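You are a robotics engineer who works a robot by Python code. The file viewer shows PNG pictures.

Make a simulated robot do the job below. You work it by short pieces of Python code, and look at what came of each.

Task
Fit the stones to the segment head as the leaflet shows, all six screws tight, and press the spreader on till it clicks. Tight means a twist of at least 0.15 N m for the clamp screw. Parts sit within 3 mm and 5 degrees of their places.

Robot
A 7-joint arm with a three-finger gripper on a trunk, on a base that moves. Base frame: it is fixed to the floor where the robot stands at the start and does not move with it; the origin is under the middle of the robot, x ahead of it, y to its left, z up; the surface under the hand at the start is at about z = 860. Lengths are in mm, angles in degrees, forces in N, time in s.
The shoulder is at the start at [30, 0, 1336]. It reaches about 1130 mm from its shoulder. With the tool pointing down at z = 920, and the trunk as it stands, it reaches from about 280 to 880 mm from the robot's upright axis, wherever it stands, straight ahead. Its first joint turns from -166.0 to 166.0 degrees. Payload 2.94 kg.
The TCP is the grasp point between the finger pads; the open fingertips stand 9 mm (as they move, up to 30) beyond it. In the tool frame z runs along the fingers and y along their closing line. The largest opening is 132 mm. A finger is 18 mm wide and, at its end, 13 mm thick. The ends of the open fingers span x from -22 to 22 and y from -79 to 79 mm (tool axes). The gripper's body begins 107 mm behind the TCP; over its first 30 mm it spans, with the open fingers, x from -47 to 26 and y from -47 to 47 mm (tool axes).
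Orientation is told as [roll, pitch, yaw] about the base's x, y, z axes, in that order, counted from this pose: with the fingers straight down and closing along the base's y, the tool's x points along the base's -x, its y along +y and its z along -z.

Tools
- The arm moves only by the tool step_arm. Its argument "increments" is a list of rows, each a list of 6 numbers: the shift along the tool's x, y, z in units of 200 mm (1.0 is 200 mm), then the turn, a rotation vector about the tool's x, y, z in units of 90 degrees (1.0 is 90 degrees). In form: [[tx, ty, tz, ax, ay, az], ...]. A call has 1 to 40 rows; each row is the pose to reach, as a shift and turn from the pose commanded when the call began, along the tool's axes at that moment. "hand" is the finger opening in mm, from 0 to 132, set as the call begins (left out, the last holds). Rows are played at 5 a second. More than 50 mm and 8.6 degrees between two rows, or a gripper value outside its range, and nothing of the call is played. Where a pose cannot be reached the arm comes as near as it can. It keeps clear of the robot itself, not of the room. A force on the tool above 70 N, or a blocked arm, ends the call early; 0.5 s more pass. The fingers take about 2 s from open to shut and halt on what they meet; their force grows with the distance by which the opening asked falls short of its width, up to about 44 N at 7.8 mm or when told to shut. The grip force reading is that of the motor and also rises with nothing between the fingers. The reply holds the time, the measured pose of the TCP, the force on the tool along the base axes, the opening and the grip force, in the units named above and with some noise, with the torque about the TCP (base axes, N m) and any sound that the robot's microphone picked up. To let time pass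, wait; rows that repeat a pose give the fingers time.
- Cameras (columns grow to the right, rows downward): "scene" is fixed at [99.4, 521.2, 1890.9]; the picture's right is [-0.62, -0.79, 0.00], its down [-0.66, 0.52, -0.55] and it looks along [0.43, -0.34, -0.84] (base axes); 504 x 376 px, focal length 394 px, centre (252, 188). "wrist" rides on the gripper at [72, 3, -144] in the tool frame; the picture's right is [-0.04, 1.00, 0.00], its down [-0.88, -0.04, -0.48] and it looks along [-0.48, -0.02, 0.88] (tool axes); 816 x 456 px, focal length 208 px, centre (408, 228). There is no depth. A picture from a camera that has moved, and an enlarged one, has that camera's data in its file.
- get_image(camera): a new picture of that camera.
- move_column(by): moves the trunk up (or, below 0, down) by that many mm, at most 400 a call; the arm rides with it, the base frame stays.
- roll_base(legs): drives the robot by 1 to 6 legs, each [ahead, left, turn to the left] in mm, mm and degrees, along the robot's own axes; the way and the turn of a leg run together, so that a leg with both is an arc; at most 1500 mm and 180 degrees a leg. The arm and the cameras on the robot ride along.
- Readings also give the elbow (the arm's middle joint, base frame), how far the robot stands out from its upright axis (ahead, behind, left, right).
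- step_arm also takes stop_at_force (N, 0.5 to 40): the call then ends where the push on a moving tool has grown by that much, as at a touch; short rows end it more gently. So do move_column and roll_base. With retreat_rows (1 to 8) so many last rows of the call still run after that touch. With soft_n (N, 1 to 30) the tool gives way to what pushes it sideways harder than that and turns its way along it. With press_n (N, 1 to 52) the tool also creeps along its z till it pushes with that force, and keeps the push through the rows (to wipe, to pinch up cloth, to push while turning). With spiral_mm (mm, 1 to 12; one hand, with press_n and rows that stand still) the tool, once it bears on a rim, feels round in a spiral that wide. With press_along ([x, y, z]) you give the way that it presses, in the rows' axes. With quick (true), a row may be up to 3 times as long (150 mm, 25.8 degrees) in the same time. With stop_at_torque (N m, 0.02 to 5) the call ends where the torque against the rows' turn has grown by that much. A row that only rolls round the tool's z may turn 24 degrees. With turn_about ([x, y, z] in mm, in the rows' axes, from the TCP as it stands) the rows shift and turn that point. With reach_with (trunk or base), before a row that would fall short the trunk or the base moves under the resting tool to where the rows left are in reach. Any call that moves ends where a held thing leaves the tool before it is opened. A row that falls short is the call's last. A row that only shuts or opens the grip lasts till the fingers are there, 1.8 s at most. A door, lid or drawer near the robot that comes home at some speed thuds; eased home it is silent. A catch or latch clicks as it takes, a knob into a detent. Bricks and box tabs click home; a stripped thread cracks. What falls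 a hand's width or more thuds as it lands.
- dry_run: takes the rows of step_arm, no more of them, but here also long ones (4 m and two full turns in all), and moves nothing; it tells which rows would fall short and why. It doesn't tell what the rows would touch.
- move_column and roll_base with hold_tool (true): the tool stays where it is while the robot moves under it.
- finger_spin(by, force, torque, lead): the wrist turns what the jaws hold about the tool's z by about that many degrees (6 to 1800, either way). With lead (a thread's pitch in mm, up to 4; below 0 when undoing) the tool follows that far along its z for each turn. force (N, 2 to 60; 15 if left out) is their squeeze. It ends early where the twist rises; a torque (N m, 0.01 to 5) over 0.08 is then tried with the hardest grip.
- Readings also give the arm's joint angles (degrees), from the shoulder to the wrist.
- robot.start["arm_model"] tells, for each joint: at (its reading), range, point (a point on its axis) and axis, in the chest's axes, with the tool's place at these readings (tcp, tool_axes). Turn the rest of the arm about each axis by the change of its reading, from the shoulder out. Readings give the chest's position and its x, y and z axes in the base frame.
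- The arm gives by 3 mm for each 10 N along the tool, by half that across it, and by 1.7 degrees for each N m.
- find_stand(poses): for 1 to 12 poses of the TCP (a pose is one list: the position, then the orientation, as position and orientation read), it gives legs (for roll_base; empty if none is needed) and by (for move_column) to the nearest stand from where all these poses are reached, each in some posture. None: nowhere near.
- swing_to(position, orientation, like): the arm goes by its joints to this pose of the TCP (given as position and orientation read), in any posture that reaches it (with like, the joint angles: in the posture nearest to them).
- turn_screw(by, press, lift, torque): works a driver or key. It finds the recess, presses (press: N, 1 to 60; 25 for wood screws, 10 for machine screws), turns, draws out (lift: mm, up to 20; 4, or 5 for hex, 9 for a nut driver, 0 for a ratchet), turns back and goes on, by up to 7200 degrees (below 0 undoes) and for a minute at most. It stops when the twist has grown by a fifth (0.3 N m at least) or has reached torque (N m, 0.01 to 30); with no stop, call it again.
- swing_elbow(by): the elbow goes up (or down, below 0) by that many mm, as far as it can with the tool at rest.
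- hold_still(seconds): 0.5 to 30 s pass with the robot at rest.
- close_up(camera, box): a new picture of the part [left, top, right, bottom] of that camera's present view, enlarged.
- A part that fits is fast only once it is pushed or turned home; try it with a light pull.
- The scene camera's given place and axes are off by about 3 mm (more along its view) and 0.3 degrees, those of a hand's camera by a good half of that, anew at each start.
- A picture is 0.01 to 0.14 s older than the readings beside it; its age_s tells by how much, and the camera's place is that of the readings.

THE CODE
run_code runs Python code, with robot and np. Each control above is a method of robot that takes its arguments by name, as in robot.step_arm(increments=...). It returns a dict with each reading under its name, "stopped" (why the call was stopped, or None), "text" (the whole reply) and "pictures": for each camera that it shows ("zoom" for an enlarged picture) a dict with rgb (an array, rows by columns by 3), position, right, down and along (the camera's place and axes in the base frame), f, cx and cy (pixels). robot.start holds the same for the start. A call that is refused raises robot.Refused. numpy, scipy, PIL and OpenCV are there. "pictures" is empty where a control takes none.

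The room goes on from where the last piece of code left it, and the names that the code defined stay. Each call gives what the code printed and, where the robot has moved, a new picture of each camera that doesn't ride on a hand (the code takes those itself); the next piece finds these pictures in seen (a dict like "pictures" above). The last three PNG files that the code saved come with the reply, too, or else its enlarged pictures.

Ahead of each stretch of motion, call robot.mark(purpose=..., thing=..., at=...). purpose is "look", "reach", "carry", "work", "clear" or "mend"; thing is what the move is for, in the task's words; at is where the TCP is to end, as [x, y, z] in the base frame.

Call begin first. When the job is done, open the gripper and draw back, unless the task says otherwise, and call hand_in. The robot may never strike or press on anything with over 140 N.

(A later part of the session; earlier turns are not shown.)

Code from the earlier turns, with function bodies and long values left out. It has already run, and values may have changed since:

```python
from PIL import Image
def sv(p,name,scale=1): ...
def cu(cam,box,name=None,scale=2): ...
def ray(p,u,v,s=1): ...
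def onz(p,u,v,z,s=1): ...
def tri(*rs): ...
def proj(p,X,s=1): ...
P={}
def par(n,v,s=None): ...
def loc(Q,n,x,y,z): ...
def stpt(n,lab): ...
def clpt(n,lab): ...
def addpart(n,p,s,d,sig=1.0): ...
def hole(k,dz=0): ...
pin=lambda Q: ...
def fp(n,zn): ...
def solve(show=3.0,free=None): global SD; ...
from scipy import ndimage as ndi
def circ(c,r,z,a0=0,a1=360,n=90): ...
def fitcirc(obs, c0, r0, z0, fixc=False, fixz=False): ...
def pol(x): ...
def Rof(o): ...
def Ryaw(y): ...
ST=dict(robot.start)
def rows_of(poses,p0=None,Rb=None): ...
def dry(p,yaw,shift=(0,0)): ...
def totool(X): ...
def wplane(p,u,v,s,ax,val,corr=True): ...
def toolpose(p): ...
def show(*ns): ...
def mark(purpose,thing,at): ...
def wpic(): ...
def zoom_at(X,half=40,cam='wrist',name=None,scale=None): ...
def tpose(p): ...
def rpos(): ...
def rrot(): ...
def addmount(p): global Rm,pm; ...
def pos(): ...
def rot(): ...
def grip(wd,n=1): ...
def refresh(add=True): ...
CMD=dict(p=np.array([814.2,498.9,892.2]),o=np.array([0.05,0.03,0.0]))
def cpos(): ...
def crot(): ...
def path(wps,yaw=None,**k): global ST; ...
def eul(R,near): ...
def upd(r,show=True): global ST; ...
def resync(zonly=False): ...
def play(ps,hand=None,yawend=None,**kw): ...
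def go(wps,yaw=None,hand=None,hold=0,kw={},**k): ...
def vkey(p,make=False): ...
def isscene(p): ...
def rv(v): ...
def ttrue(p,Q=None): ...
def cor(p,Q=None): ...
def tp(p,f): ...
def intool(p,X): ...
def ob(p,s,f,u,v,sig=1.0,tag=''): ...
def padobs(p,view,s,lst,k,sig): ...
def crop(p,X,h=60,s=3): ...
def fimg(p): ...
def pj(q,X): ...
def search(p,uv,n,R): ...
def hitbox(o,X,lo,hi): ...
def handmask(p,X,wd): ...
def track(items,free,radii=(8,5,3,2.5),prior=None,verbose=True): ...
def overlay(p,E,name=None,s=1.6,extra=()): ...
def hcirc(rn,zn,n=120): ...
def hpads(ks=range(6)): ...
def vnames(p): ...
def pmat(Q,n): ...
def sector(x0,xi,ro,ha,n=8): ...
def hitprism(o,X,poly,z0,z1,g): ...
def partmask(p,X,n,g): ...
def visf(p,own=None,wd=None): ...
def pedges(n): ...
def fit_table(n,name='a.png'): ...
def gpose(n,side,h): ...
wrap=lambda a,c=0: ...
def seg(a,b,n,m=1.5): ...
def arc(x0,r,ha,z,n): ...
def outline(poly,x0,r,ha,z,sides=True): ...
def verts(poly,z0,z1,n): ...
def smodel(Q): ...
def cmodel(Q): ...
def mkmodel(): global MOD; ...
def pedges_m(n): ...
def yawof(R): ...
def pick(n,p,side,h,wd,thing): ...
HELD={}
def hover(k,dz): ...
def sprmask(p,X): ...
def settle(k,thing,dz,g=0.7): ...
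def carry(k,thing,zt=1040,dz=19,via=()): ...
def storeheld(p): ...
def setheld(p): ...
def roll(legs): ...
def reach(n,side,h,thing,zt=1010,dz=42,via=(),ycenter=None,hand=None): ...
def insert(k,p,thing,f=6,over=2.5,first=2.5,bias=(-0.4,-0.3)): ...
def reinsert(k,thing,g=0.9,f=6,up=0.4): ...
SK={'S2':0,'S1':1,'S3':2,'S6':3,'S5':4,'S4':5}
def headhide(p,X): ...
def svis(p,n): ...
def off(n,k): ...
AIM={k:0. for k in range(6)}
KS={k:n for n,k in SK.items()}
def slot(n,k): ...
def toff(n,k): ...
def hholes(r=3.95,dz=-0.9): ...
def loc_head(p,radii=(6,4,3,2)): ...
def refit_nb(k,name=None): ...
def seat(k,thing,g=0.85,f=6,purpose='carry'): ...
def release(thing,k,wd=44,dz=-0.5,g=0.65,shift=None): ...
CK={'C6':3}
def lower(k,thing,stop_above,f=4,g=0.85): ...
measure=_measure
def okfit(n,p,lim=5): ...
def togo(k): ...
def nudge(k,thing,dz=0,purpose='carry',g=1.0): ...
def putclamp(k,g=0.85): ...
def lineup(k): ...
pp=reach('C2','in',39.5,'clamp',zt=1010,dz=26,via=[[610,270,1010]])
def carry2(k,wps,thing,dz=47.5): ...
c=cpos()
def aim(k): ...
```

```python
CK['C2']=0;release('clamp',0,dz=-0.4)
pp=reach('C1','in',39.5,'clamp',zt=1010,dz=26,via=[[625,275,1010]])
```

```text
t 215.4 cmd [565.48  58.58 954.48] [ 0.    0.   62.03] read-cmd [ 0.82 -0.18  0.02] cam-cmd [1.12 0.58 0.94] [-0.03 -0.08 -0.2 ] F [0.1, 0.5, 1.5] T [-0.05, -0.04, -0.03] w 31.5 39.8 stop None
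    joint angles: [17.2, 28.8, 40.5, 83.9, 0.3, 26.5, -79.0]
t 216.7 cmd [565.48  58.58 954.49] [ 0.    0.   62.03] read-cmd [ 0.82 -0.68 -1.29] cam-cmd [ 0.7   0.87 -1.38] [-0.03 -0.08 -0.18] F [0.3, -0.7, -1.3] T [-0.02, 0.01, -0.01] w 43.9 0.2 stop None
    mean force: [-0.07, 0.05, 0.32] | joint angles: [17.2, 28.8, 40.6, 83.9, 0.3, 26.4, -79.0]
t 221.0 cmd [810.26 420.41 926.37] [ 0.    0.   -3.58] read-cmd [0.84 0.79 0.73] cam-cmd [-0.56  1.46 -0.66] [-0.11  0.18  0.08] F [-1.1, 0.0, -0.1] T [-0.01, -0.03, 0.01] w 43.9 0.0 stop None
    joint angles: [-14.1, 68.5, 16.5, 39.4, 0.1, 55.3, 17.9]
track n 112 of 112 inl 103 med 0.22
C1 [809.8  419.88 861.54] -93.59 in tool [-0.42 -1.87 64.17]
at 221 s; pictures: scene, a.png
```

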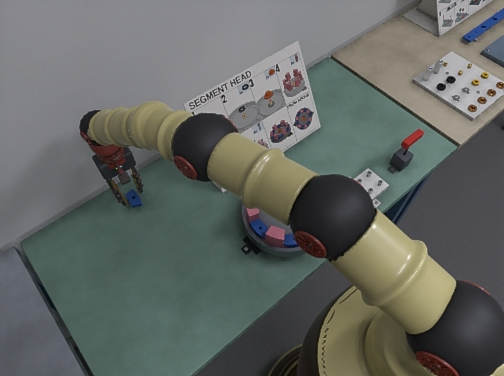

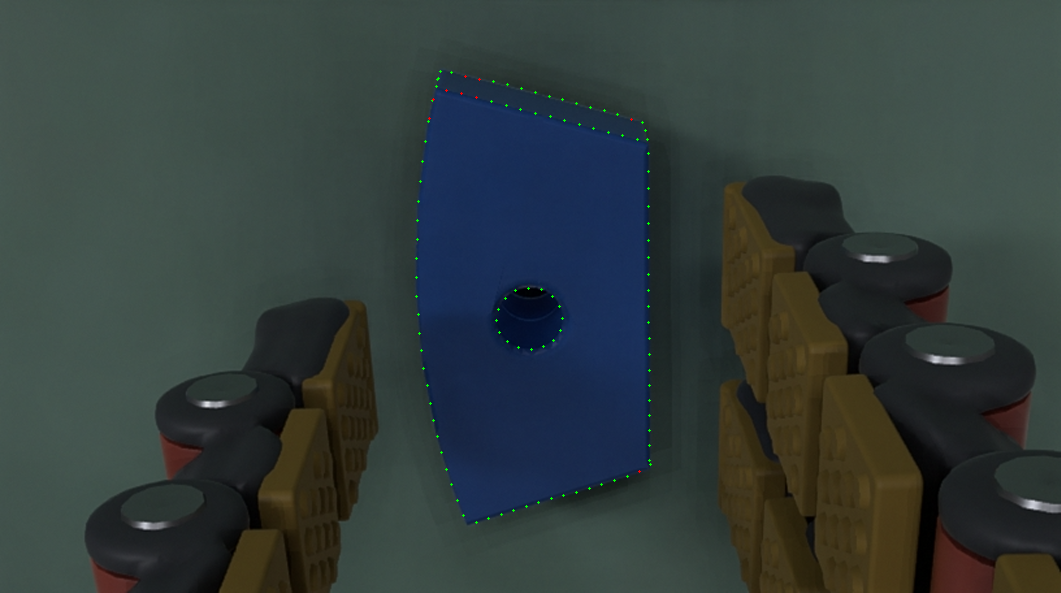

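```python
pick('C1',pp,'in',39.5,22,'clamp');aim(5);assert 30<ST['gripper_width']<33
c=cpos();pq=carry2(5,[[c[0],c[1],945],[625,265,1020]],'clamp');refit_nb(5);aim(5)
```

```text
grasp shift [  0.13  -1.44 -24.67] -0.08
t 222.1 cmd [810.39 418.97 901.7 ] [ 0.    0.   -3.66] read-cmd [0.91 0.83 0.4 ] cam-cmd [ 0.57  0.86 -0.16] [-0.07  0.15  0.07] F [-0.6, 0.1, 0.2] T [0.0, -0.02, 0.0] w 43.9 0.1 stop None
    joint angles: [-14.0, 71.1, 16.2, 37.9, 0.1, 54.5, 17.8]
t 223.3 cmd [810.39 418.97 901.7 ] [ 0.    0.   -3.66] read-cmd [1.31 0.43 0.1 ] cam-cmd [ 0.93  0.43 -0.38] [-0.09  0.17  0.07] F [-0.1, 0.5, 0.2] T [0.01, -0.01, 0.03] w 31.3 39.4 stop None
    mean force: [0.19, -0.35, 0.04] | joint angles: [-13.9, 71.3, 16.1, 37.7, 0.1, 54.6, 17.8]
stones tang -0.07 -0.52 aim -0.30
t 227.7 cmd [ 483.6     8.16 1000.9 ] [0.   0.   1.94] read-cmd [ 0.8   0.04 -2.  ] cam-cmd [ 0.52  0.1  -0.64] [-0.11 -0.02 -0.15] F [0.2, -0.1, -2.6] T [0.01, -0.01, 0.01] w 31.3 39.8 stop None
    mean force: [0.02, -0.19, -2.32] | joint angles: [25.3, 17.5, 43.0, 94.3, -0.2, 24.8, -26.6]
track n 320 of 324 inl 296 med 0.19
track n 85 of 85 inl 62 med 0.42
true-cmd [ 0.23  0.51 -0.34] [-0.28 -0.01 -0.24] in tool [-0.34 -0.55 39.96]
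to go: radial 0.31 tang -0.59 down 46.71 yaw 0.30 tilt 0.26 -0.69
S5 k4 radial -0.38 tang -0.04 z 0.00 yaw 0.24
S4 k5 radial -0.54 tang -0.47 z 0.00 yaw -0.08
stones tang -0.04 -0.47 aim -0.26
at 228 s; pictures: scene, a.png
```

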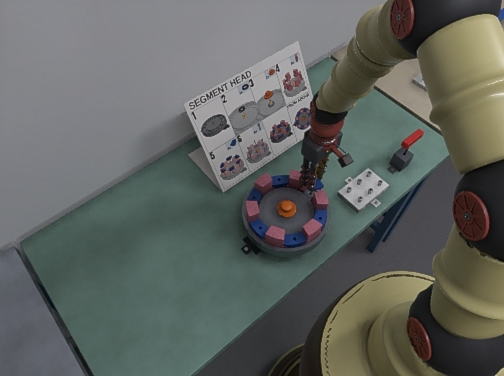

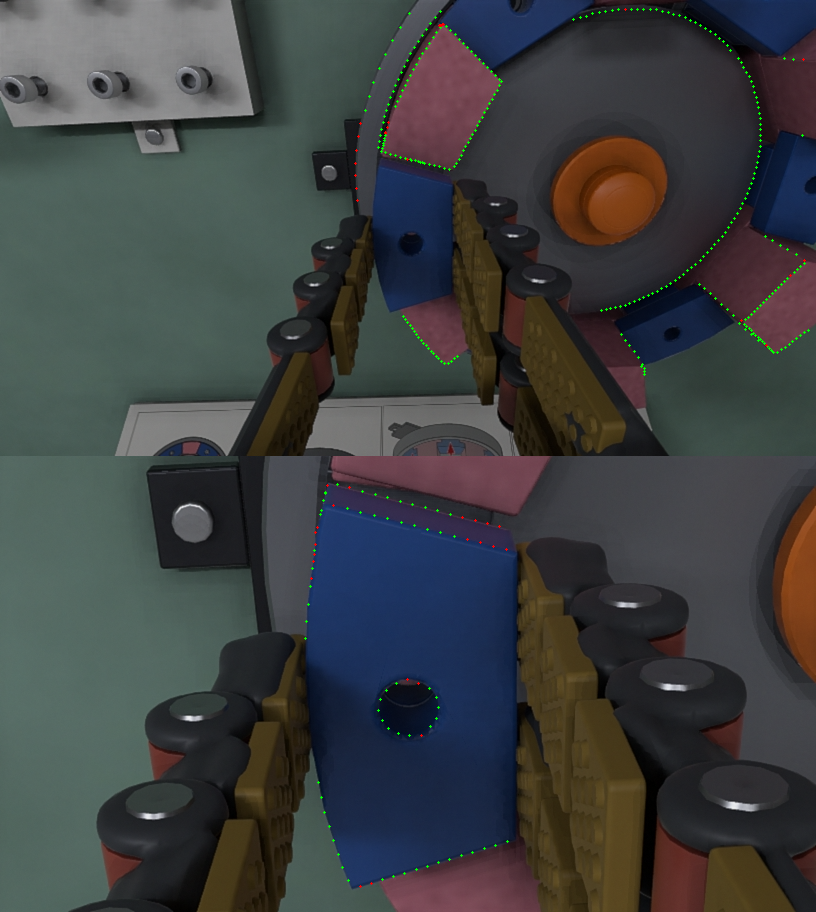

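```python
print(putclamp(5,0.85))
```

```text
t 229.0 cmd [483.14   7.88 965.2 ] [0.   0.   2.24] read-cmd [ 1.46  0.12 30.1 ] cam-cmd [ 1.17 -0.9  30.5 ] [-0.07 -0.13  0.01] F [0.2, -0.2, -0.5] T [0.0, -0.05, -0.02] w 31.3 39.0 stop stopped in row 4: the force on the tool changed by as much as was asked; the commanded pose now lies on the row's line, as far along as the tool got
    joint angles: [25.5, 18.0, 43.1, 94.0, 0.1, 24.5, -27.5] | stopped in row 4: the force on the tool changed by as much as was asked; the commanded pose now lies on the row's line, as far along as the tool got
    resync [483.14   7.88 995.5 ]
track n 314 of 319 inl 289 med 0.18
track n 84 of 85 inl 58 med 0.45
true-cmd [ 1.61 -0.15  0.82] [-0.16 -0.11  0.01] in tool [-0.39 -0.57 39.95]
to go: radial -0.60 tang -1.57 down 42.47 yaw -0.24 tilt 0.40 -0.59
S5 k4 radial -0.28 tang -0.07 z 0.00 yaw 0.20
S4 k5 radial -0.56 tang -0.54 z 0.00 yaw -0.11
stones tang -0.07 -0.54 aim -0.30
CHECK
False
at 229 s; pictures: scene, a.png
```

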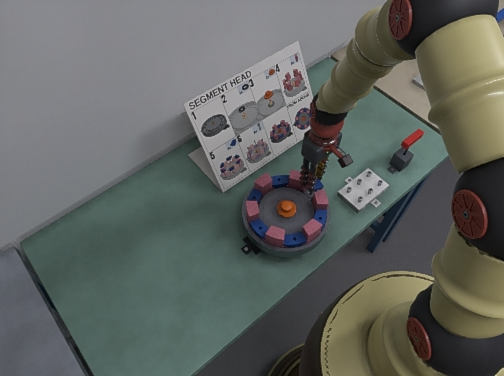

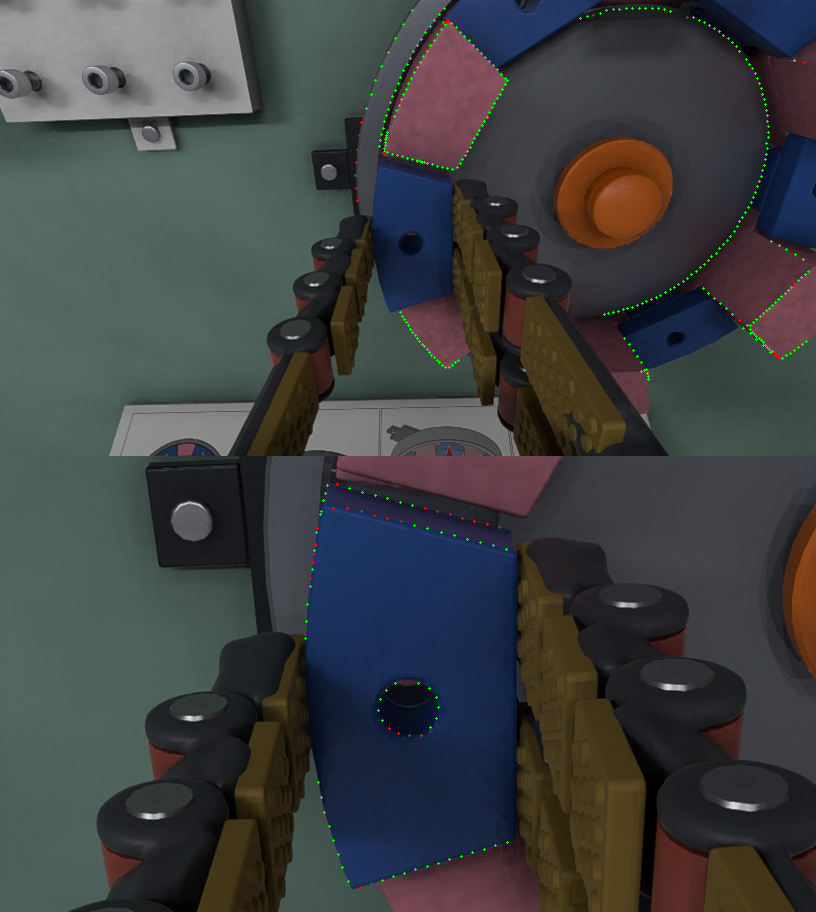

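```python
nudge(5,'clamp',0.4,'mend',g=0.85);measure(5)
if np.linalg.norm(togo(5)[:2])<0.9: print(putclamp(5,0.3))
```

```text
t 229.7 cmd [481.76   8.34 995.9 ] [0. 0. 2.] read-cmd [ 2.04 -0.04 -0.7 ] cam-cmd [1.21 0.03 0.16] [-0.04  0.04  0.28] F [0.4, -1.0, -0.9] T [-0.01, -0.02, 0.01] w 31.3 39.2 stop None
    mean force: [-0.04, -0.03, -1.94] | joint angles: [25.4, 17.9, 43.2, 94.1, -0.1, 24.5, -27.3]
track n 299 of 304 inl 276 med 0.16
track n 71 of 71 inl 53 med 0.37
true-cmd [1.35 0.15 0.37] [-0.14  0.02  0.26] in tool [-0.31 -0.55 39.9 ]
to go: radial 0.26 tang 0.18 down 42.47 yaw -0.24 tilt 0.29 -0.56
t 231.7 cmd [481.82   8.27 964.43] [0.   0.   1.77] read-cmd [ 0.48 -0.37 -0.23] cam-cmd [ 0.01  0.71 -0.05] [0.03 0.02 0.07] F [2.2, -0.3, -0.9] T [-0.01, -0.02, -0.01] w 31.3 39.2 stop None
    joint angles: [25.5, 21.0, 44.5, 92.4, 0.0, 21.8, -26.9]
track n 271 of 273 inl 232 med 0.24
track n 35 of 35 inl 22 med 0.36
true-cmd [ 0.71 -0.    0.39] [-0.06  0.22  0.11] in tool [-0.45 -0.55 39.9 ]
to go: radial 0.10 tang 0.77 down 11.02 yaw 0.05 tilt 0.05 -0.48
S5 k4 radial 0.11 tang -0.15 z 0.00 yaw 0.28
S4 k5 radial -0.59 tang -0.22 z 0.00 yaw -0.12
stones tang -0.15 -0.22 aim -0.12
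t 233.6 cmd [482.62   8.21 950.91] [0.   0.   1.81] read-cmd [1.78 0.59 3.79] cam-cmd [ 0.62 -0.33  3.13] [-0.03  0.14 -0.01] F [0.2, 1.0, -0.6] T [0.0, 0.07, 0.01] w 31.3 40.1 stop stopped in row 6: the force on the tool changed by as much as was asked; the commanded pose now lies on the row's line, as far along as the tool got
    joint angles: [25.4, 22.4, 44.8, 91.5, -0.2, 21.2, -26.7] | stopped in row 6: the force on the tool changed by as much as was asked; the commanded pose now lies on the row's line, as far along as the tool got
    resync [482.62   8.21 954.37]
track n 241 of 246 inl 225 med 0.23
track n 27 of 27 inl 20 med 0.57
true-cmd [0.62 0.11 0.04] [-0.03  0.24  0.09] in tool [-0.18 -0.58 40.  ]
to go: radial 0.12 tang 0.52 down 0.51 yaw 0.11 tilt 0.03 -0.45
True
at 234 s; pictures: scene, a.png
```

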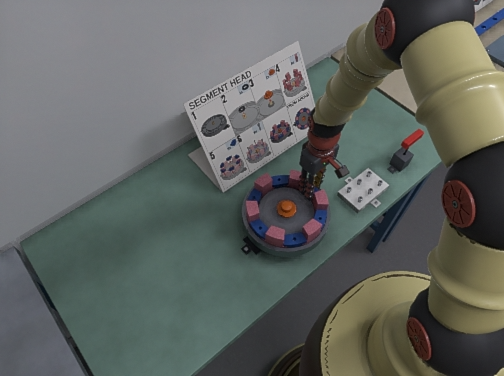

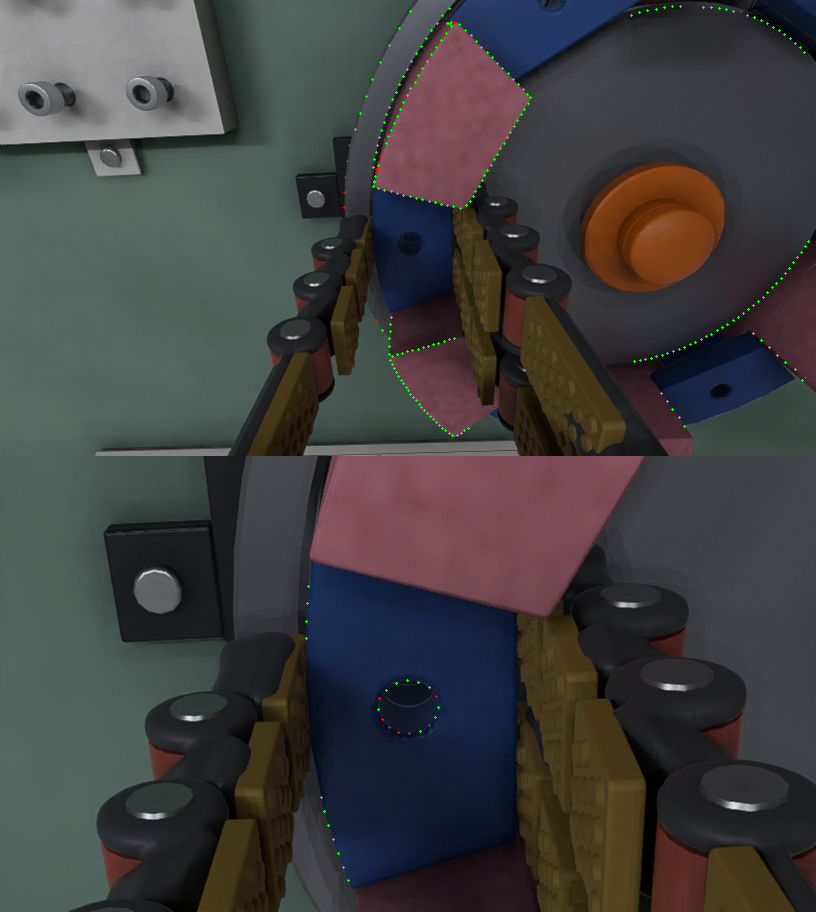

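```python
CK['C1']=5;release('clamp',5,dz=-0.3);CMD['p'][0]+=0.5
WS={k:np.array([P[f'W{k}x'],P[f'W{k}y']]) for k in range(6)};print(WS,P['scz'],P['blz'])
c=cpos();g=np.r_[WS[2]-[0,0.8],942];mark('reach','screw',g)
go([[c[0],c[1],1008],[g[0],g[1],1000],g],yaw=2,rnd=28,hold=2)
pw=zoom_at([*WS[2],895],38,name='a.png');zh3=cu('scene',[228,163,344,250],'b.png',2.2)
```

```text
t 234.0 cmd [482.96   8.14 954.07] [0.   0.   1.81] read-cmd [1.44 0.66 0.63] cam-cmd [ 0.32 -0.25 -0.01] [-0.03  0.13 -0.01] F [-0.4, 0.0, -1.1] T [0.03, 0.04, -0.02] w 31.3 39.5 stop None
    joint angles: [25.4, 22.4, 44.8, 91.5, -0.1, 21.2, -26.7]
t 235.4 cmd [482.96   8.14 954.08] [0.   0.   1.81] read-cmd [1.34 0.36 0.62] cam-cmd [-0.42  0.44  0.3 ] [-0.04  0.28 -0.06] F [0.5, -0.7, 0.2] T [0.03, -0.01, 0.02] w 43.9 0.1 stop None
    mean force: [-0.15, 0.01, -0.08] | joint angles: [25.3, 22.5, 44.7, 91.4, -0.1, 21.3, -26.6]
{0: array([ 432.61, -192.58]), 1: array([ 431.02, -147.51]), 2: array([ 429.64, -102.42]), 3: array([ 388.7 , -194.02]), 4: array([ 387.12, -148.9 ]), 5: array([ 385.48, -103.92])} 899.8138123678917 882.0334034598561
t 237.5 cmd [ 429.64 -103.22  942.  ] [0. 0. 2.] read-cmd [-0.64  1.32  1.1 ] cam-cmd [0.21 1.2  1.79] [ 0.13  0.02 -0.12] F [-0.3, -0.1, 0.3] T [0.0, 0.02, 0.0] w 43.9 0.1 stop None
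    mean force: [0.31, -0.25, -0.28] | joint angles: [39.3, 24.9, 44.3, 89.1, 0.3, 21.6, -41.0]
at 238 s; pictures: scene, a.png, b.png
```

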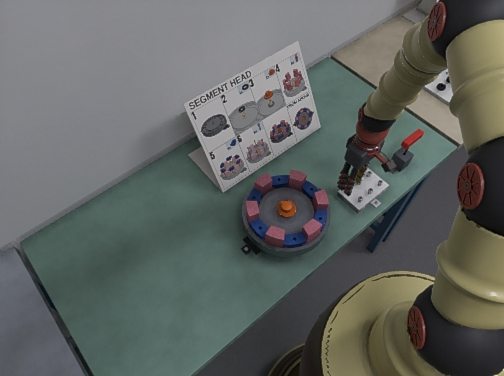

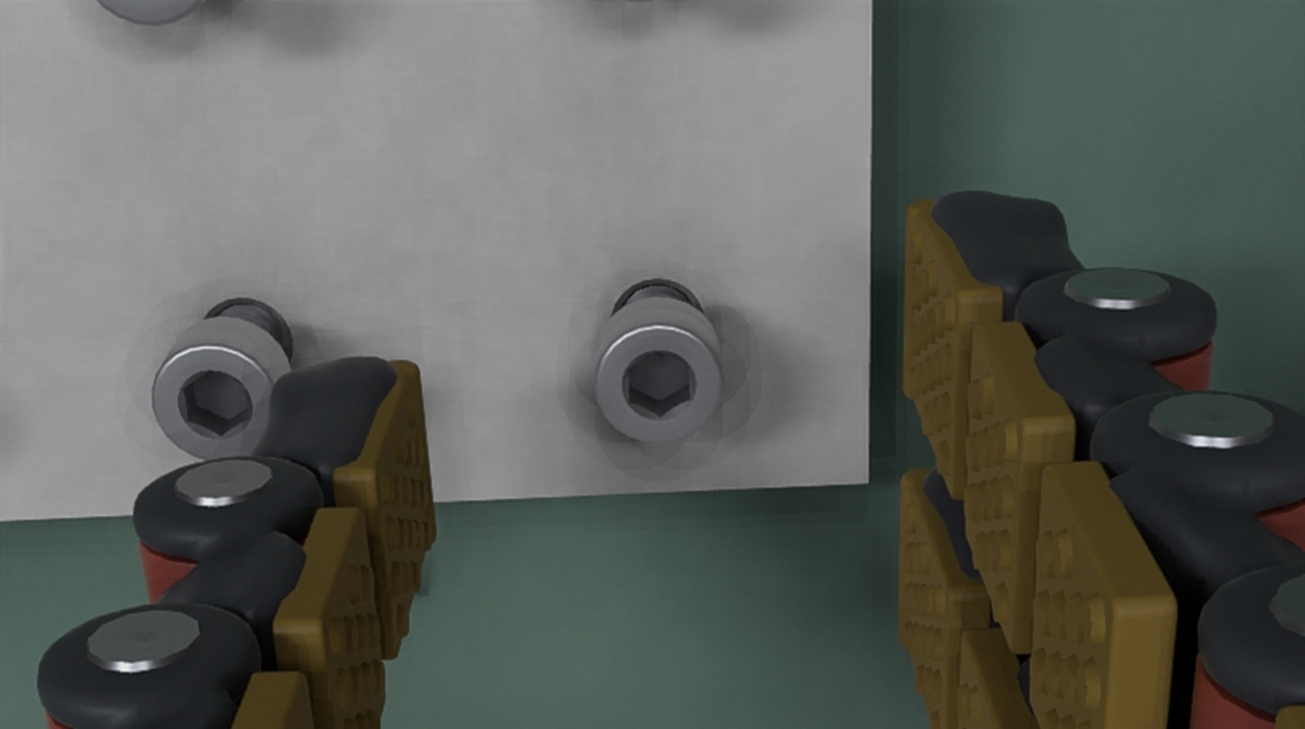

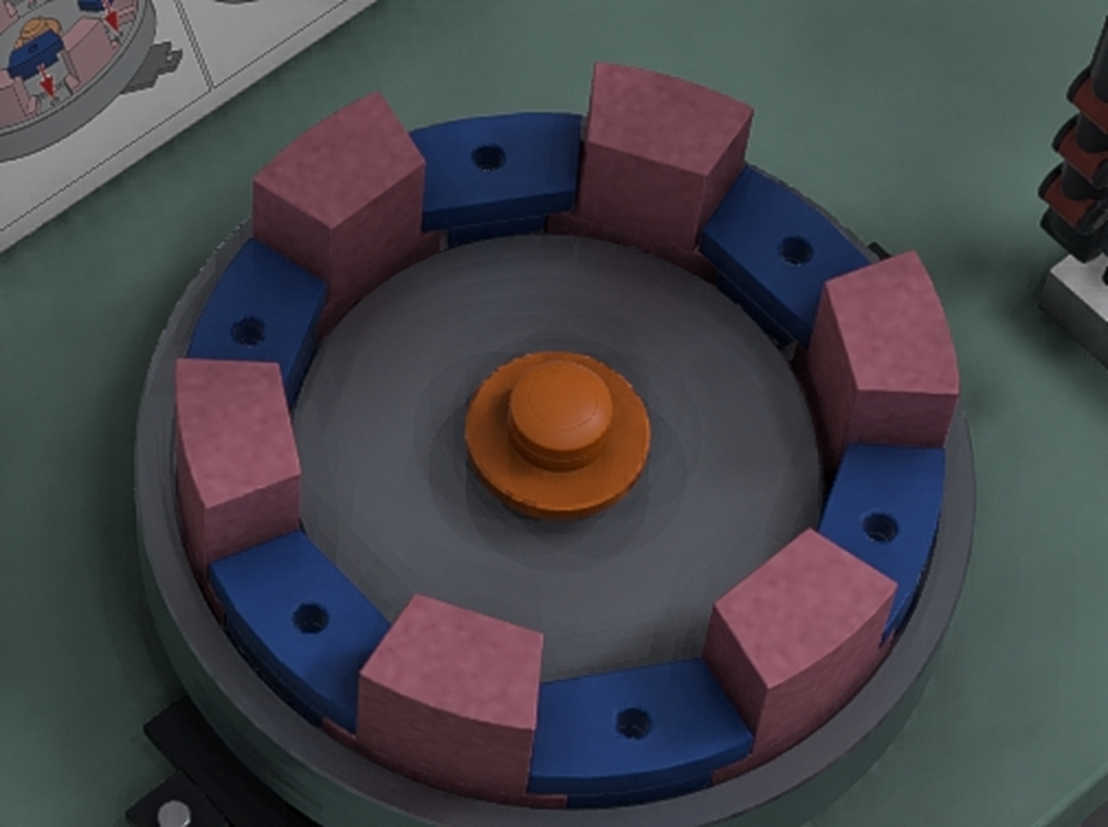

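```python
KC={k:n for n,k in CK.items()}
for k in AIM: AIM[k]=0.
fr=[n+k for n in list(SK)+list(CK) for k in 'xya']
E=track([(zh3,pedges(n),svis(zh3,n)) for n in list(SK)+list(CK)],fr+[n+'z' for n in CK],radii=(3,2,2),prior={n+'z':(P['Hz']+2.1,0.15) for n in CK})
for n,k in {**SK,**CK}.items(): print(off(n,k))
for n,v in dict(m_wr=6.5,m_wh=8,m_wL=30,m_ws=4.0).items(): par(n,v,2)
AA=np.linspace(0,2*np.pi,36,endpoint=False);UU=np.stack([np.cos(AA),np.sin(AA),0*AA],1);TT=np.stack([-np.sin(AA),np.cos(AA),0*AA],1)
def wedges(n,p,shank=False):
    # origin: middle of the head's top; view-dependent outline
    t,R=pmat(P,n);c=R.T@(cor(p)['position']-t);v=np.array([c[0],c[1],0]);v/=np.linalg.norm(v);s=np.array([-v[1],v[0],0]);far=UU@v<0.1;near=UU@v>0.15
    def f(Q):
        r,h,L,rs=Q['m_wr'],Q['m_wh'],Q['m_wL'],Q['m_ws']
        X=[UU[far]*r-[0,0,0.5],UU[near]*r-[0,0,h]];T=[TT[far],TT[near]]
        for sg in (-1,1):
            z=np.linspace(-h+1,-1.5,3);X.append(sg*s*r+z[:,None]*[0,0,1]);T.append(np.tile([0,0,1.],(3,1)))
            if shank: z=np.linspace(-h-L+2,-h-L+14,8);X.append(sg*s*rs+z[:,None]*[0,0,1]);T.append(np.tile([0,0,1.],(8,1)))
        if shank: nn=UU@v>0.3;X.append(UU[nn]*rs-[0,0,h+L-0.8]);T.append(TT[nn])
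        t,R=pmat(Q,n);return np.vstack(X)@R.T+t,np.vstack(T)@R.T
    return f
def fit_screw(k,name='a.png',more=()):
    n=f'W{k}';P[n+'z']=P['scz'];P[n+'a']=0;p=zoom_at([*WS[k],895],38);wd=ST['gripper_width']
    E=track([(p,wedges(n,p),lambda X:~handmask(p,X,wd))],[n+'x',n+'y',n+'z',*more],radii=(22,14,8,4,2.5),prior={n+'z':(P['scz'],0.3)})
    overlay(p,E,name,1.3);print(n,pmat(P,n)[0],'in tool',intool(p,pmat(P,n)[0]));return p
pw=fit_screw(2,more=('m_wr','m_wh'));show('m_w')
```

```text
track n 986 of 987 inl 900 med 0.14
S2 k0 radial 0.09 tang 0.43 z 0.00 yaw 0.39
S1 k1 radial 0.02 tang 0.47 z 0.05 yaw -0.38
S3 k2 radial 0.80 tang 0.70 z 0.00 yaw 0.25
S6 k3 radial -0.18 tang -0.11 z 0.00 yaw -0.30
S5 k4 radial 0.57 tang -0.79 z 0.00 yaw -0.25
S4 k5 radial -0.90 tang -0.40 z 0.00 yaw 0.13
C6 k3 radial -0.07 tang 0.07 z 0.21 yaw 0.20
C5 k1 radial -0.22 tang 0.43 z 0.20 yaw 0.19
C3 k2 radial -0.36 tang 1.05 z 0.20 yaw 0.17
C4 k4 radial 0.44 tang -0.01 z 0.20 yaw -0.42
C2 k0 radial 0.30 tang 0.34 z 0.20 yaw -0.29
C1 k5 radial -0.10 tang -0.88 z 0.20 yaw 0.36
track n 33 of 42 inl 19 med 0.53
W2 [ 428.17 -102.12  899.82] in tool [ 1.67 -0.14 43.97]
{'m_wr': (4.83, 0.1), 'm_wh': (10.46, 0.76), 'm_wL': (30.0, 0.0), 'm_ws': (4.0, 0.0)}
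at 238 s; pictures: a.png
```

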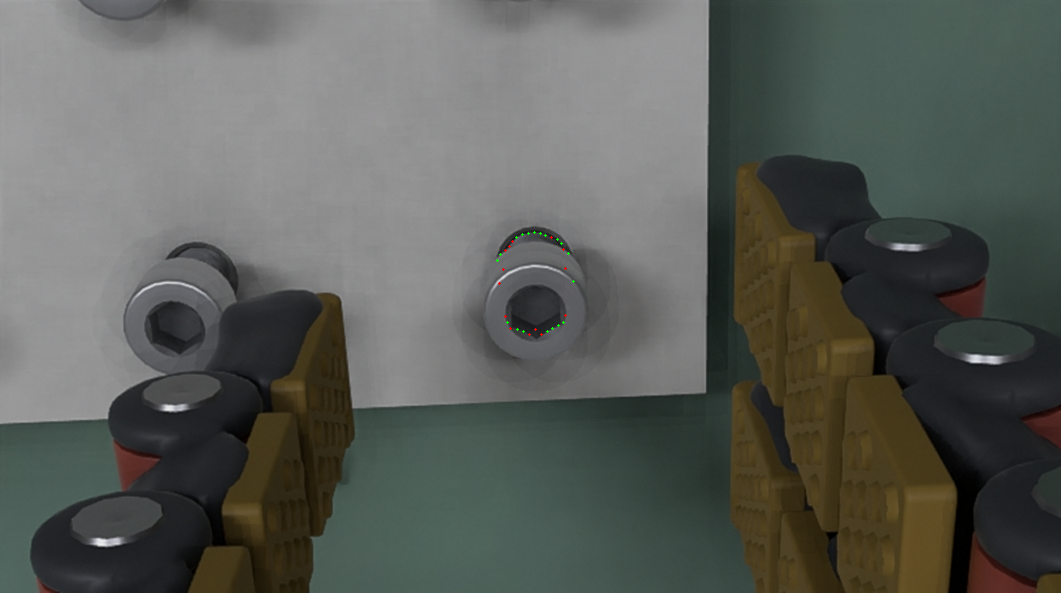

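```python
P['m_wr']=6.4;P['m_wh']=8;par('m_hex',3.4,0.3)
def samp(p,X):
    uv=pj(cor(p),X.reshape(-1,3))-0.5;g=fimg(p).mean(2);return ndi.map_coordinates(g,[uv[:,1],uv[:,0]],order=1,mode='nearest').reshape(X.shape[:-1])
def hexedges(n):
    s=np.linspace(-0.35,0.35,4)
    def f(Q):
        t,R=pmat(Q,n);X=[];T=[]
        for j in range(6):
            a=j*np.pi/3;u=np.array([np.cos(a),np.sin(a),0]);v=np.array([-u[1],u[0],0]);X.append(Q['m_hex']*(u+s[:,None]*v));T.append(np.tile(v,(4,1)))
        return np.vstack(X)@R.T+t,np.vstack(T)@R.T
    return f
def find_socket(n,p,c,z,rng=3.5,zs=0.2,free=(),vis=None):
    g=np.arange(-rng,rng+.01,0.2);G=np.array([(c[0]+a,c[1]+b,z) for a in g for b in g])
    an=samp(p,G[:,None]+np.vstack([UU*4.5,UU*5.3])[None]);di=samp(p,G[:,None]+np.vstack([UU[::2]*3.0,UU[::3]*2.2])[None])
    sc=an.mean(1)-di.mean(1)-0.7*an.std(1);b=G[sc.argmax()]
    ring=samp(p,b+UU*3.65);m=-(ring*np.exp(6j*AA)).sum();a0=np.degrees(np.angle(m))/6+30
    for k,v in zip(('x','y','z','a','rx','ry'),(*b,a0,0,0)): P[n+k]=float(v)
    return track([(p,hexedges(n),vis)],[n+'x',n+'y',n+'z',n+'a',*free],radii=(3,2.5,2),prior={n+'z':(z,zs)})
def fit_screw(k,name='a.png',free=()):
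    n=f'W{k}';p=zoom_at([*WS[k],895],38);E=find_socket(n,p,WS[k],P['scz'],free=free)
    im=overlay(p,E,None,1.6,[pmat(P,n)[0]+UU*6.4-[0,0,.5]]);Image.fromarray(im[150:620,300:1000]).save(name);print(n,pmat(P,n)[0],round(P[n+'a'],1),'in tool',intool(p,pmat(P,n)[0]));return p
pw=fit_screw(2,free=('m_hex',));show('m_hex')
```

```text
track n 24 of 24 inl 15 med 0.38
W2 [ 429.72 -102.15  899.81] 31.9 in tool [ 0.12 -0.22 43.98]
{'m_hex': (3.25, 0.05)}
at 238 s; pictures: a.png
```

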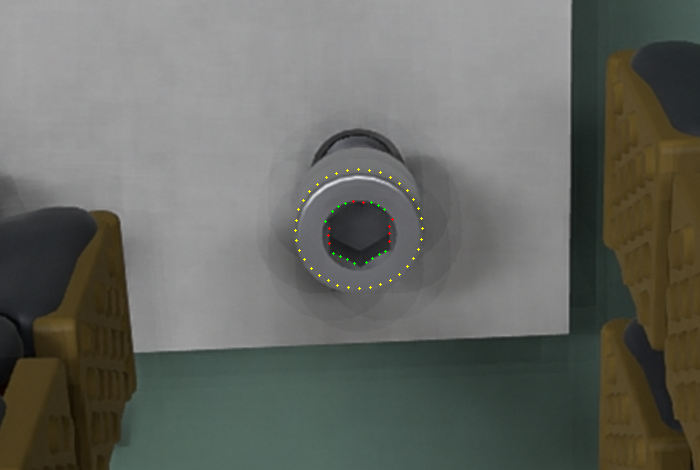

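```python
par('m_sock',3.78,0.3)
def hexedges(n):
    def f(Q): t,R=pmat(Q,n);return (UU*Q['m_sock'])@R.T+t,TT@R.T
    return f
def find_socket(n,p,c,z,rng=3.5,zs=0.2,free=(),vis=None):
    g=np.arange(-rng,rng+.01,0.2);G=np.array([(c[0]+a,c[1]+b,z) for a in g for b in g])
    an=samp(p,G[:,None]+np.vstack([UU*4.3,UU*5.2])[None]);di=samp(p,G[:,None]+np.vstack([UU*3.3,UU[::3]*2.4])[None])
    sc=an.mean(1)-di.mean(1)-0.7*an.std(1);b=G[sc.argmax()]
    for k,v in zip(('x','y','z','a','rx','ry'),(*b,0,0,0)): P[n+k]=float(v)
    return track([(p,hexedges(n),vis)],[n+'x',n+'y',n+'z',*free],radii=(2.5,2,2),prior={n+'z':(z,zs)})
pw=fit_screw(2,'a.png',free=('m_sock',));show('m_sock')
def pick_screw(k,p,hand=24):
    o,R=ttrue(p);d=pmat(P,f'W{k}')[0]-(o+R@[0,0.83,18.5]);tg=cpos()+d;mark('reach','screw',tg);print('shift',d);c=cpos()
    go([[tg[0],tg[1],c[2]-6],tg],rnd=4,vmax=7,ease=1.5,hand=hand,hold=1)
    grip(7);HELD.clear();HELD.update(n=f'W{k}')
pick_screw(2,pw)
pg=zoom_at([*WS[2],895],38,name='b.png')
```

```text
track n 34 of 36 inl 34 med 0.06
W2 [ 430.2  -102.1   899.81] 0.0 in tool [-0.36 -0.2  43.98]
{'m_sock': (3.74, 0.03)}
shift [  0.38  -0.96 -25.48]
t 239.1 cmd [ 430.02 -104.18  916.52] [0. 0. 2.] read-cmd [-0.42 -0.62 -0.12] cam-cmd [-1.    0.4   0.89] [ 0.08 -0.01 -0.15] F [0.1, 0.6, -0.6] T [-0.01, -0.01, 0.0] w 23.8 0.1 stop None
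    joint angles: [39.5, 28.1, 45.0, 87.0, 0.3, 19.7, -41.2]
t 240.5 cmd [ 430.02 -104.18  916.52] [0. 0. 2.] read-cmd [-0.12 -0.92  0.08] cam-cmd [-0.64  0.09  1.01] [ 0.12  0.05 -0.15] F [0.3, -0.4, 0.3] T [0.0, 0.0, -0.03] w 11.0 16.5 stop None
    mean force: [0.17, 0.19, -0.06] | joint angles: [39.5, 28.2, 45.0, 86.9, 0.3, 19.9, -41.2]
at 241 s; pictures: scene, a.png, b.png
```

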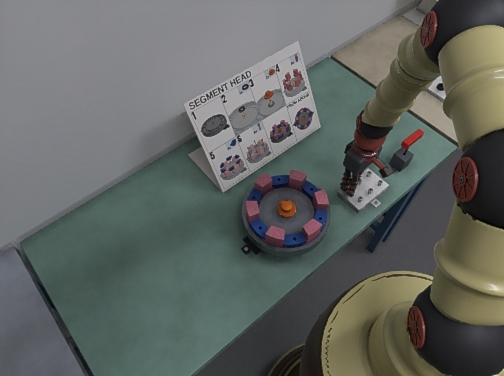

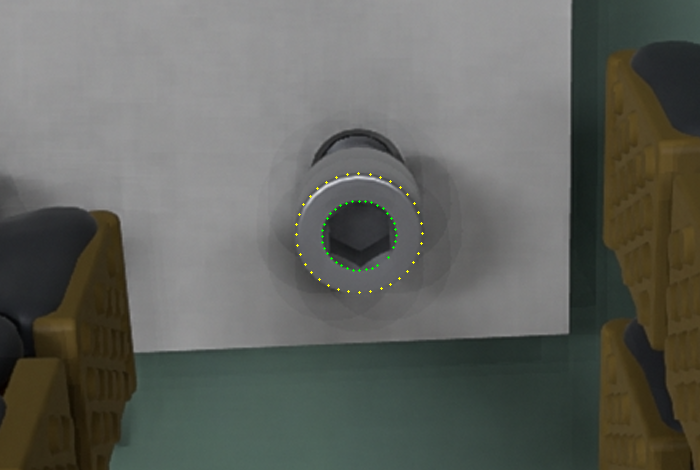

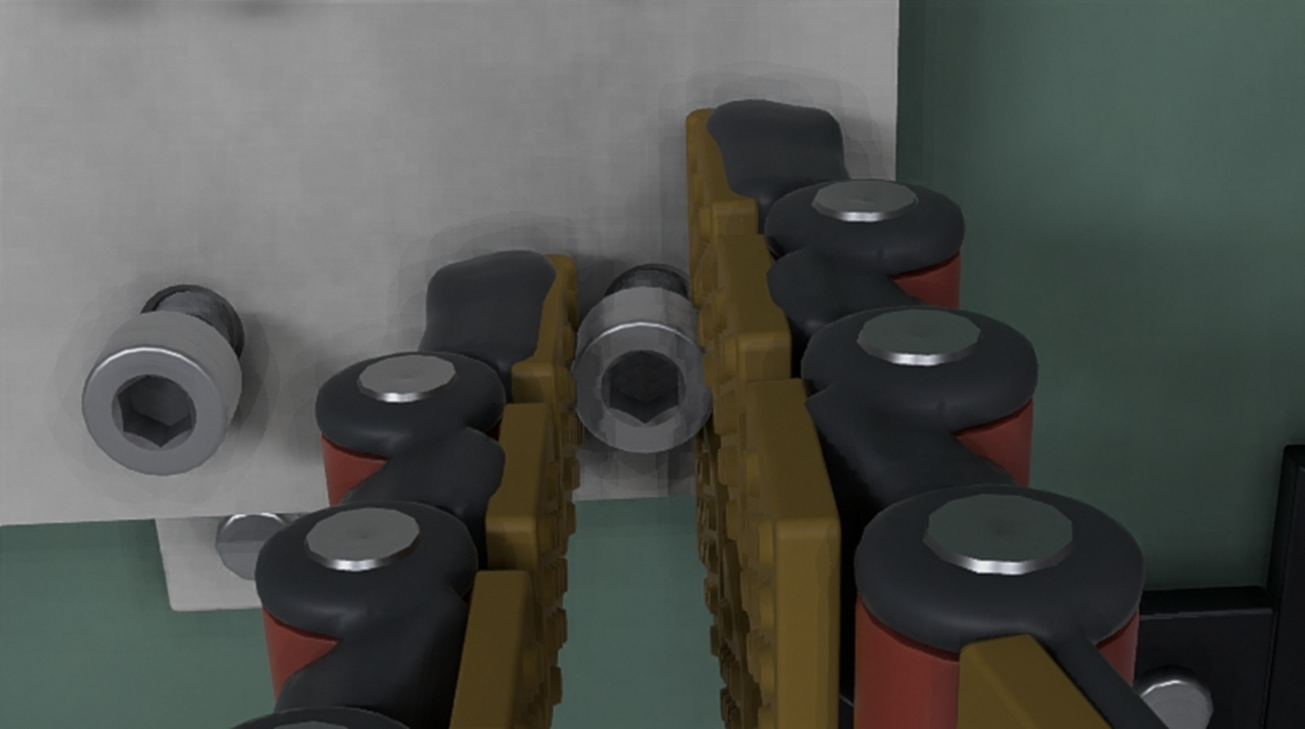

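```python
def carry_screw(k,yaw):
    t=pmat(P,KC[k])[0];g=np.array([t[0],t[1],995.5])-Ryaw(yaw)@[0,0.83,0];c=cpos();mark('carry','screw',g)
    ps=[(c+[0,0,z],crot()) for z in (3,10,22)];keep=CMD['p'];CMD['p']=ps[-1][0]
    ps+=path([[c[0],c[1],1038],[g[0],g[1],1038],g],yaw,rnd=35,turn=(0.12,0.9),ease=2);CMD['p']=keep
    play(ps+[ps[-1]]*(2 if len(ps)<39 else 0))
carry_screw(2,2)
ph=cu('wrist',[408-188,100,408+188,310]);E=loc_head(ph);print(ttrue(ph)[0]-cpos())
pg=zoom_at(ttrue(ph)[0]-[0,0,35],38,name='b.png');overlay(ph,E,'a.png',1.0);
```

```text
t 244.8 cmd [476.33 200.34 995.5 ] [0. 0. 2.] read-cmd [-0.13 -0.64  0.7 ] cam-cmd [ 1.1  -0.73  0.26] [ 0.09  0.11 -0.17] F [-0.4, 0.2, -0.6] T [0.02, 0.01, -0.01] w 11.0 16.8 stop None
    mean force: [0.19, 0.06, -0.21] | joint angles: [3.0, 12.5, 45.9, 101.2, 0.4, 20.2, -4.8]
track n 393 of 399 inl 363 med 0.24
[-0.34  0.17  1.24]
at 245 s; pictures: scene, b.png, a.png
```

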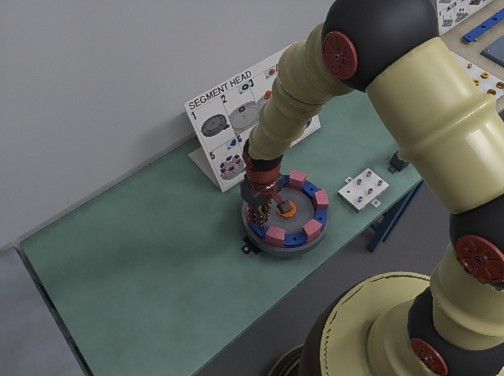

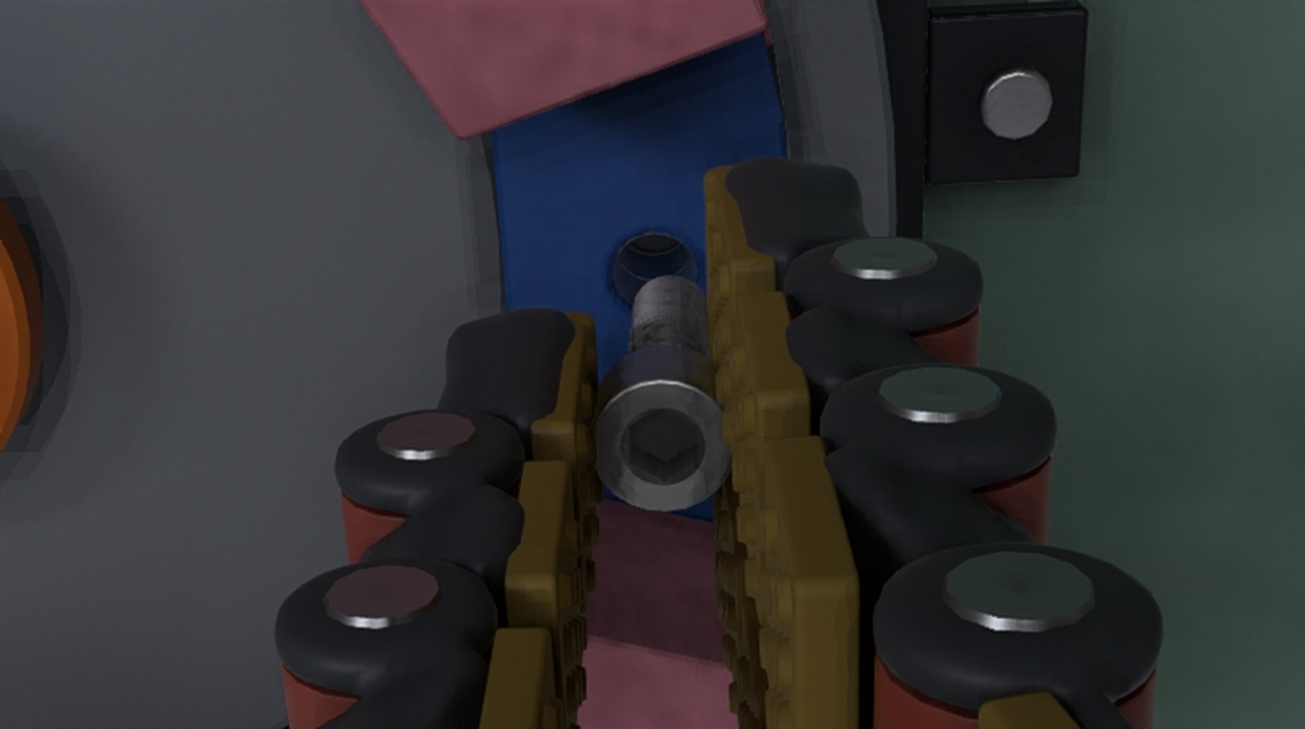

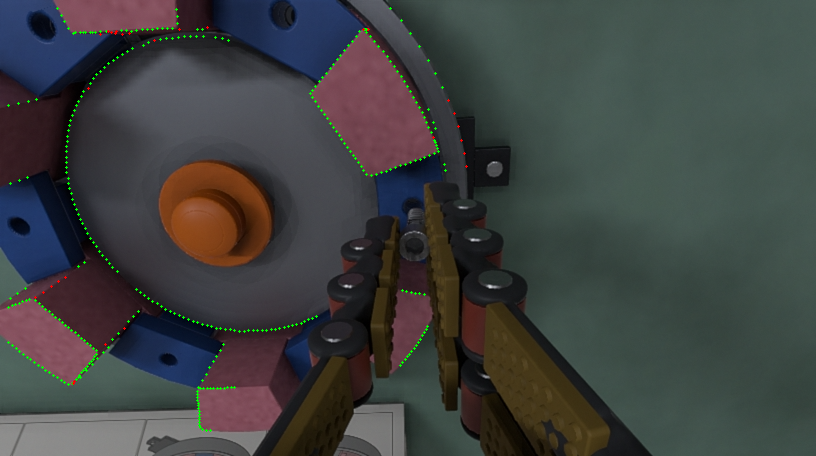

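```python
o,R=ttrue(pg);n='W2'
E=find_socket(n,pg,(o+R@[0,0.83,17.7])[:2],o[2]-17.7,rng=2,zs=0.5,vis=lambda X:~handmask(pg,X,12));print('head',intool(pg,pmat(P,n)[0]))
for L in (20,25,28,30):
    z=pmat(P,n)[0][2]-8-L+0.7;a=fitcirc([(pg,1.6,[(669,276),(645,285),(695,286),(633,312),(707,312)])],o[:2],4,z,fixz=True);print(L,intool(pg,[*a[0][0],z]),a[0][1].round(2),a[1])
cn=KC[2];E2=track([(pg,pedges(cn),lambda X:visf(pg,cn)(X)&(np.linalg.norm(pj(cor(pg),X)*1.6-[668,340],axis=1)>62))],[cn+'x',cn+'y',cn+'a'],radii=(6,4,3,2),prior={cn+k:(P[cn+k],0.6) for k in 'xya'})
print(off(cn,2),intool(pg,pmat(P,cn)[0]+[0,0,20.4]));overlay(pg,E+E2,'a.png');
```

```text
track n 36 of 36 inl 36 med 0.28
head [-0.49  0.84 17.46]
20 [ 2.07  1.94 44.76] 3.73 [ 0.02  0.03 -0.05 -0.02  0.03]
25 [ 0.18  1.96 49.77] 3.82 [ 0.02  0.03 -0.05 -0.02  0.03]
28 [-0.94  1.96 52.77] 3.88 [ 0.02  0.03 -0.05 -0.02  0.03]
30 [-1.7   1.97 54.77] 3.92 [ 0.02  0.03 -0.05 -0.02  0.03]
track n 28 of 28 inl 22 med 0.63
C3 k2 radial -0.32 tang 1.00 z 0.20 yaw -0.03 [-0.37  0.52 62.23]
at 245 s; pictures: a.png
```

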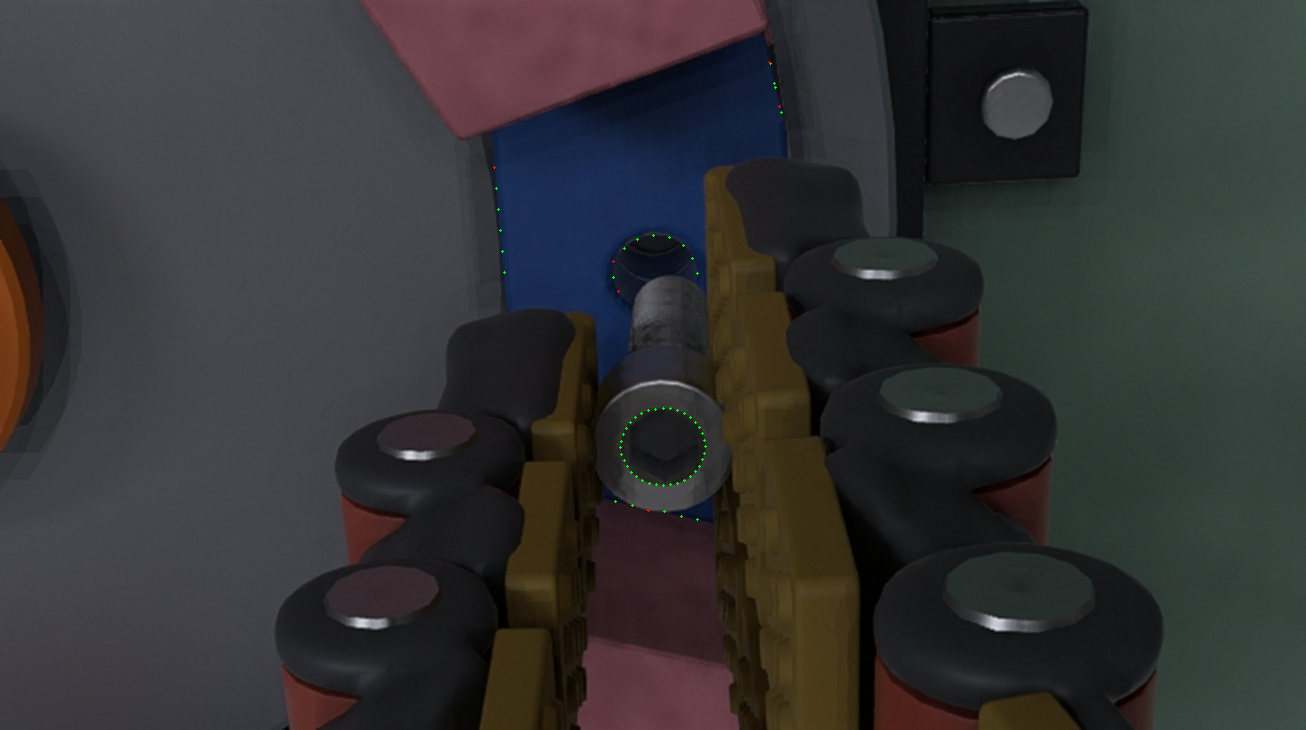

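```python
zs2=zoom_at(o-[0,0,45],20,'scene')
ex=[np.array([o+R@[x,1.96,17.46+8+L]]) for L,x in ((20,2.07),(25,.18),(30,-1.7))]
overlay(zs2,[],'a.png',2,ex);
```

```text
at 245 s; pictures: a.png
```

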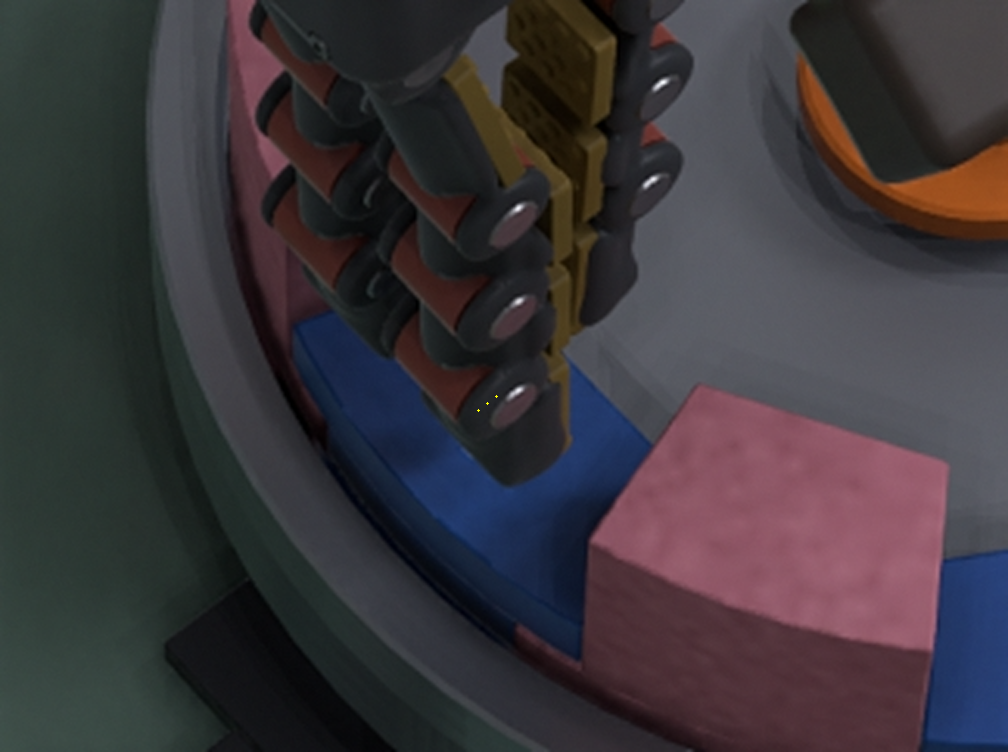

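```python
def lower_screw(k,p,tip,f=4,zend=960.5):
    o,R=ttrue(p);hc=pmat(P,KC[k])[0];hn=hole(k)(P);tw=o+R@tip;c=cpos()
    d1=(hc-tw)[:2];d2=((hc+hn)/2-tw)[:2];ze=zend-(o[2]-c[2]);mark('carry','screw',[*(c[:2]+d2),ze+3]);print('shift',d1,d2)
    zs=[c[2]-0.3,c[2]-1.0,c[2]-3]+list(np.linspace(c[2]-6.5,ze,8));ps=[]
    for z in zs:
        g=np.clip((c[2]-14-z)/8,0,1);ps.append((np.r_[c[:2]+d1*(1-g)+d2*g,z],crot()))
    return play(ps,stop_at_force=f)
lower_screw(2,pg,[-0.7,1.96,53])
ph=cu('wrist',[408-188,100,408+188,310]);E=loc_head(ph);print('true',ttrue(ph)[0],ttrue(ph)[0]-cpos())
pg2=zoom_at(ttrue(ph)[0]-[0,0,25],38,name='b.png')
```

```text
shift [-0.29 -1.42] [ 0.21 -1.25]
t 247.7 cmd [476.53 199.09 959.26] [0. 0. 2.] read-cmd [0.47 0.81 4.84] cam-cmd [0.78 0.97 3.65] [ 0.05  0.08 -0.2 ] F [2.2, 2.6, -0.2] T [0.05, -0.02, 0.0] w 11.0 17.5 stop stopped in row 11: the force on the tool changed by as much as was asked; the commanded pose now lies on the row's line, as far along as the tool got
    joint angles: [3.1, 16.3, 47.5, 98.9, 0.6, 17.1, -5.1] | stopped in row 11: the force on the tool changed by as much as was asked; the commanded pose now lies on the row's line, as far along as the tool got
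    resync [476.53 199.09 963.51]
track n 303 of 311 inl 273 med 0.26
true [477.35 200.55 963.39] [ 0.82  1.46 -0.12]
at 248 s; pictures: scene, b.png
```

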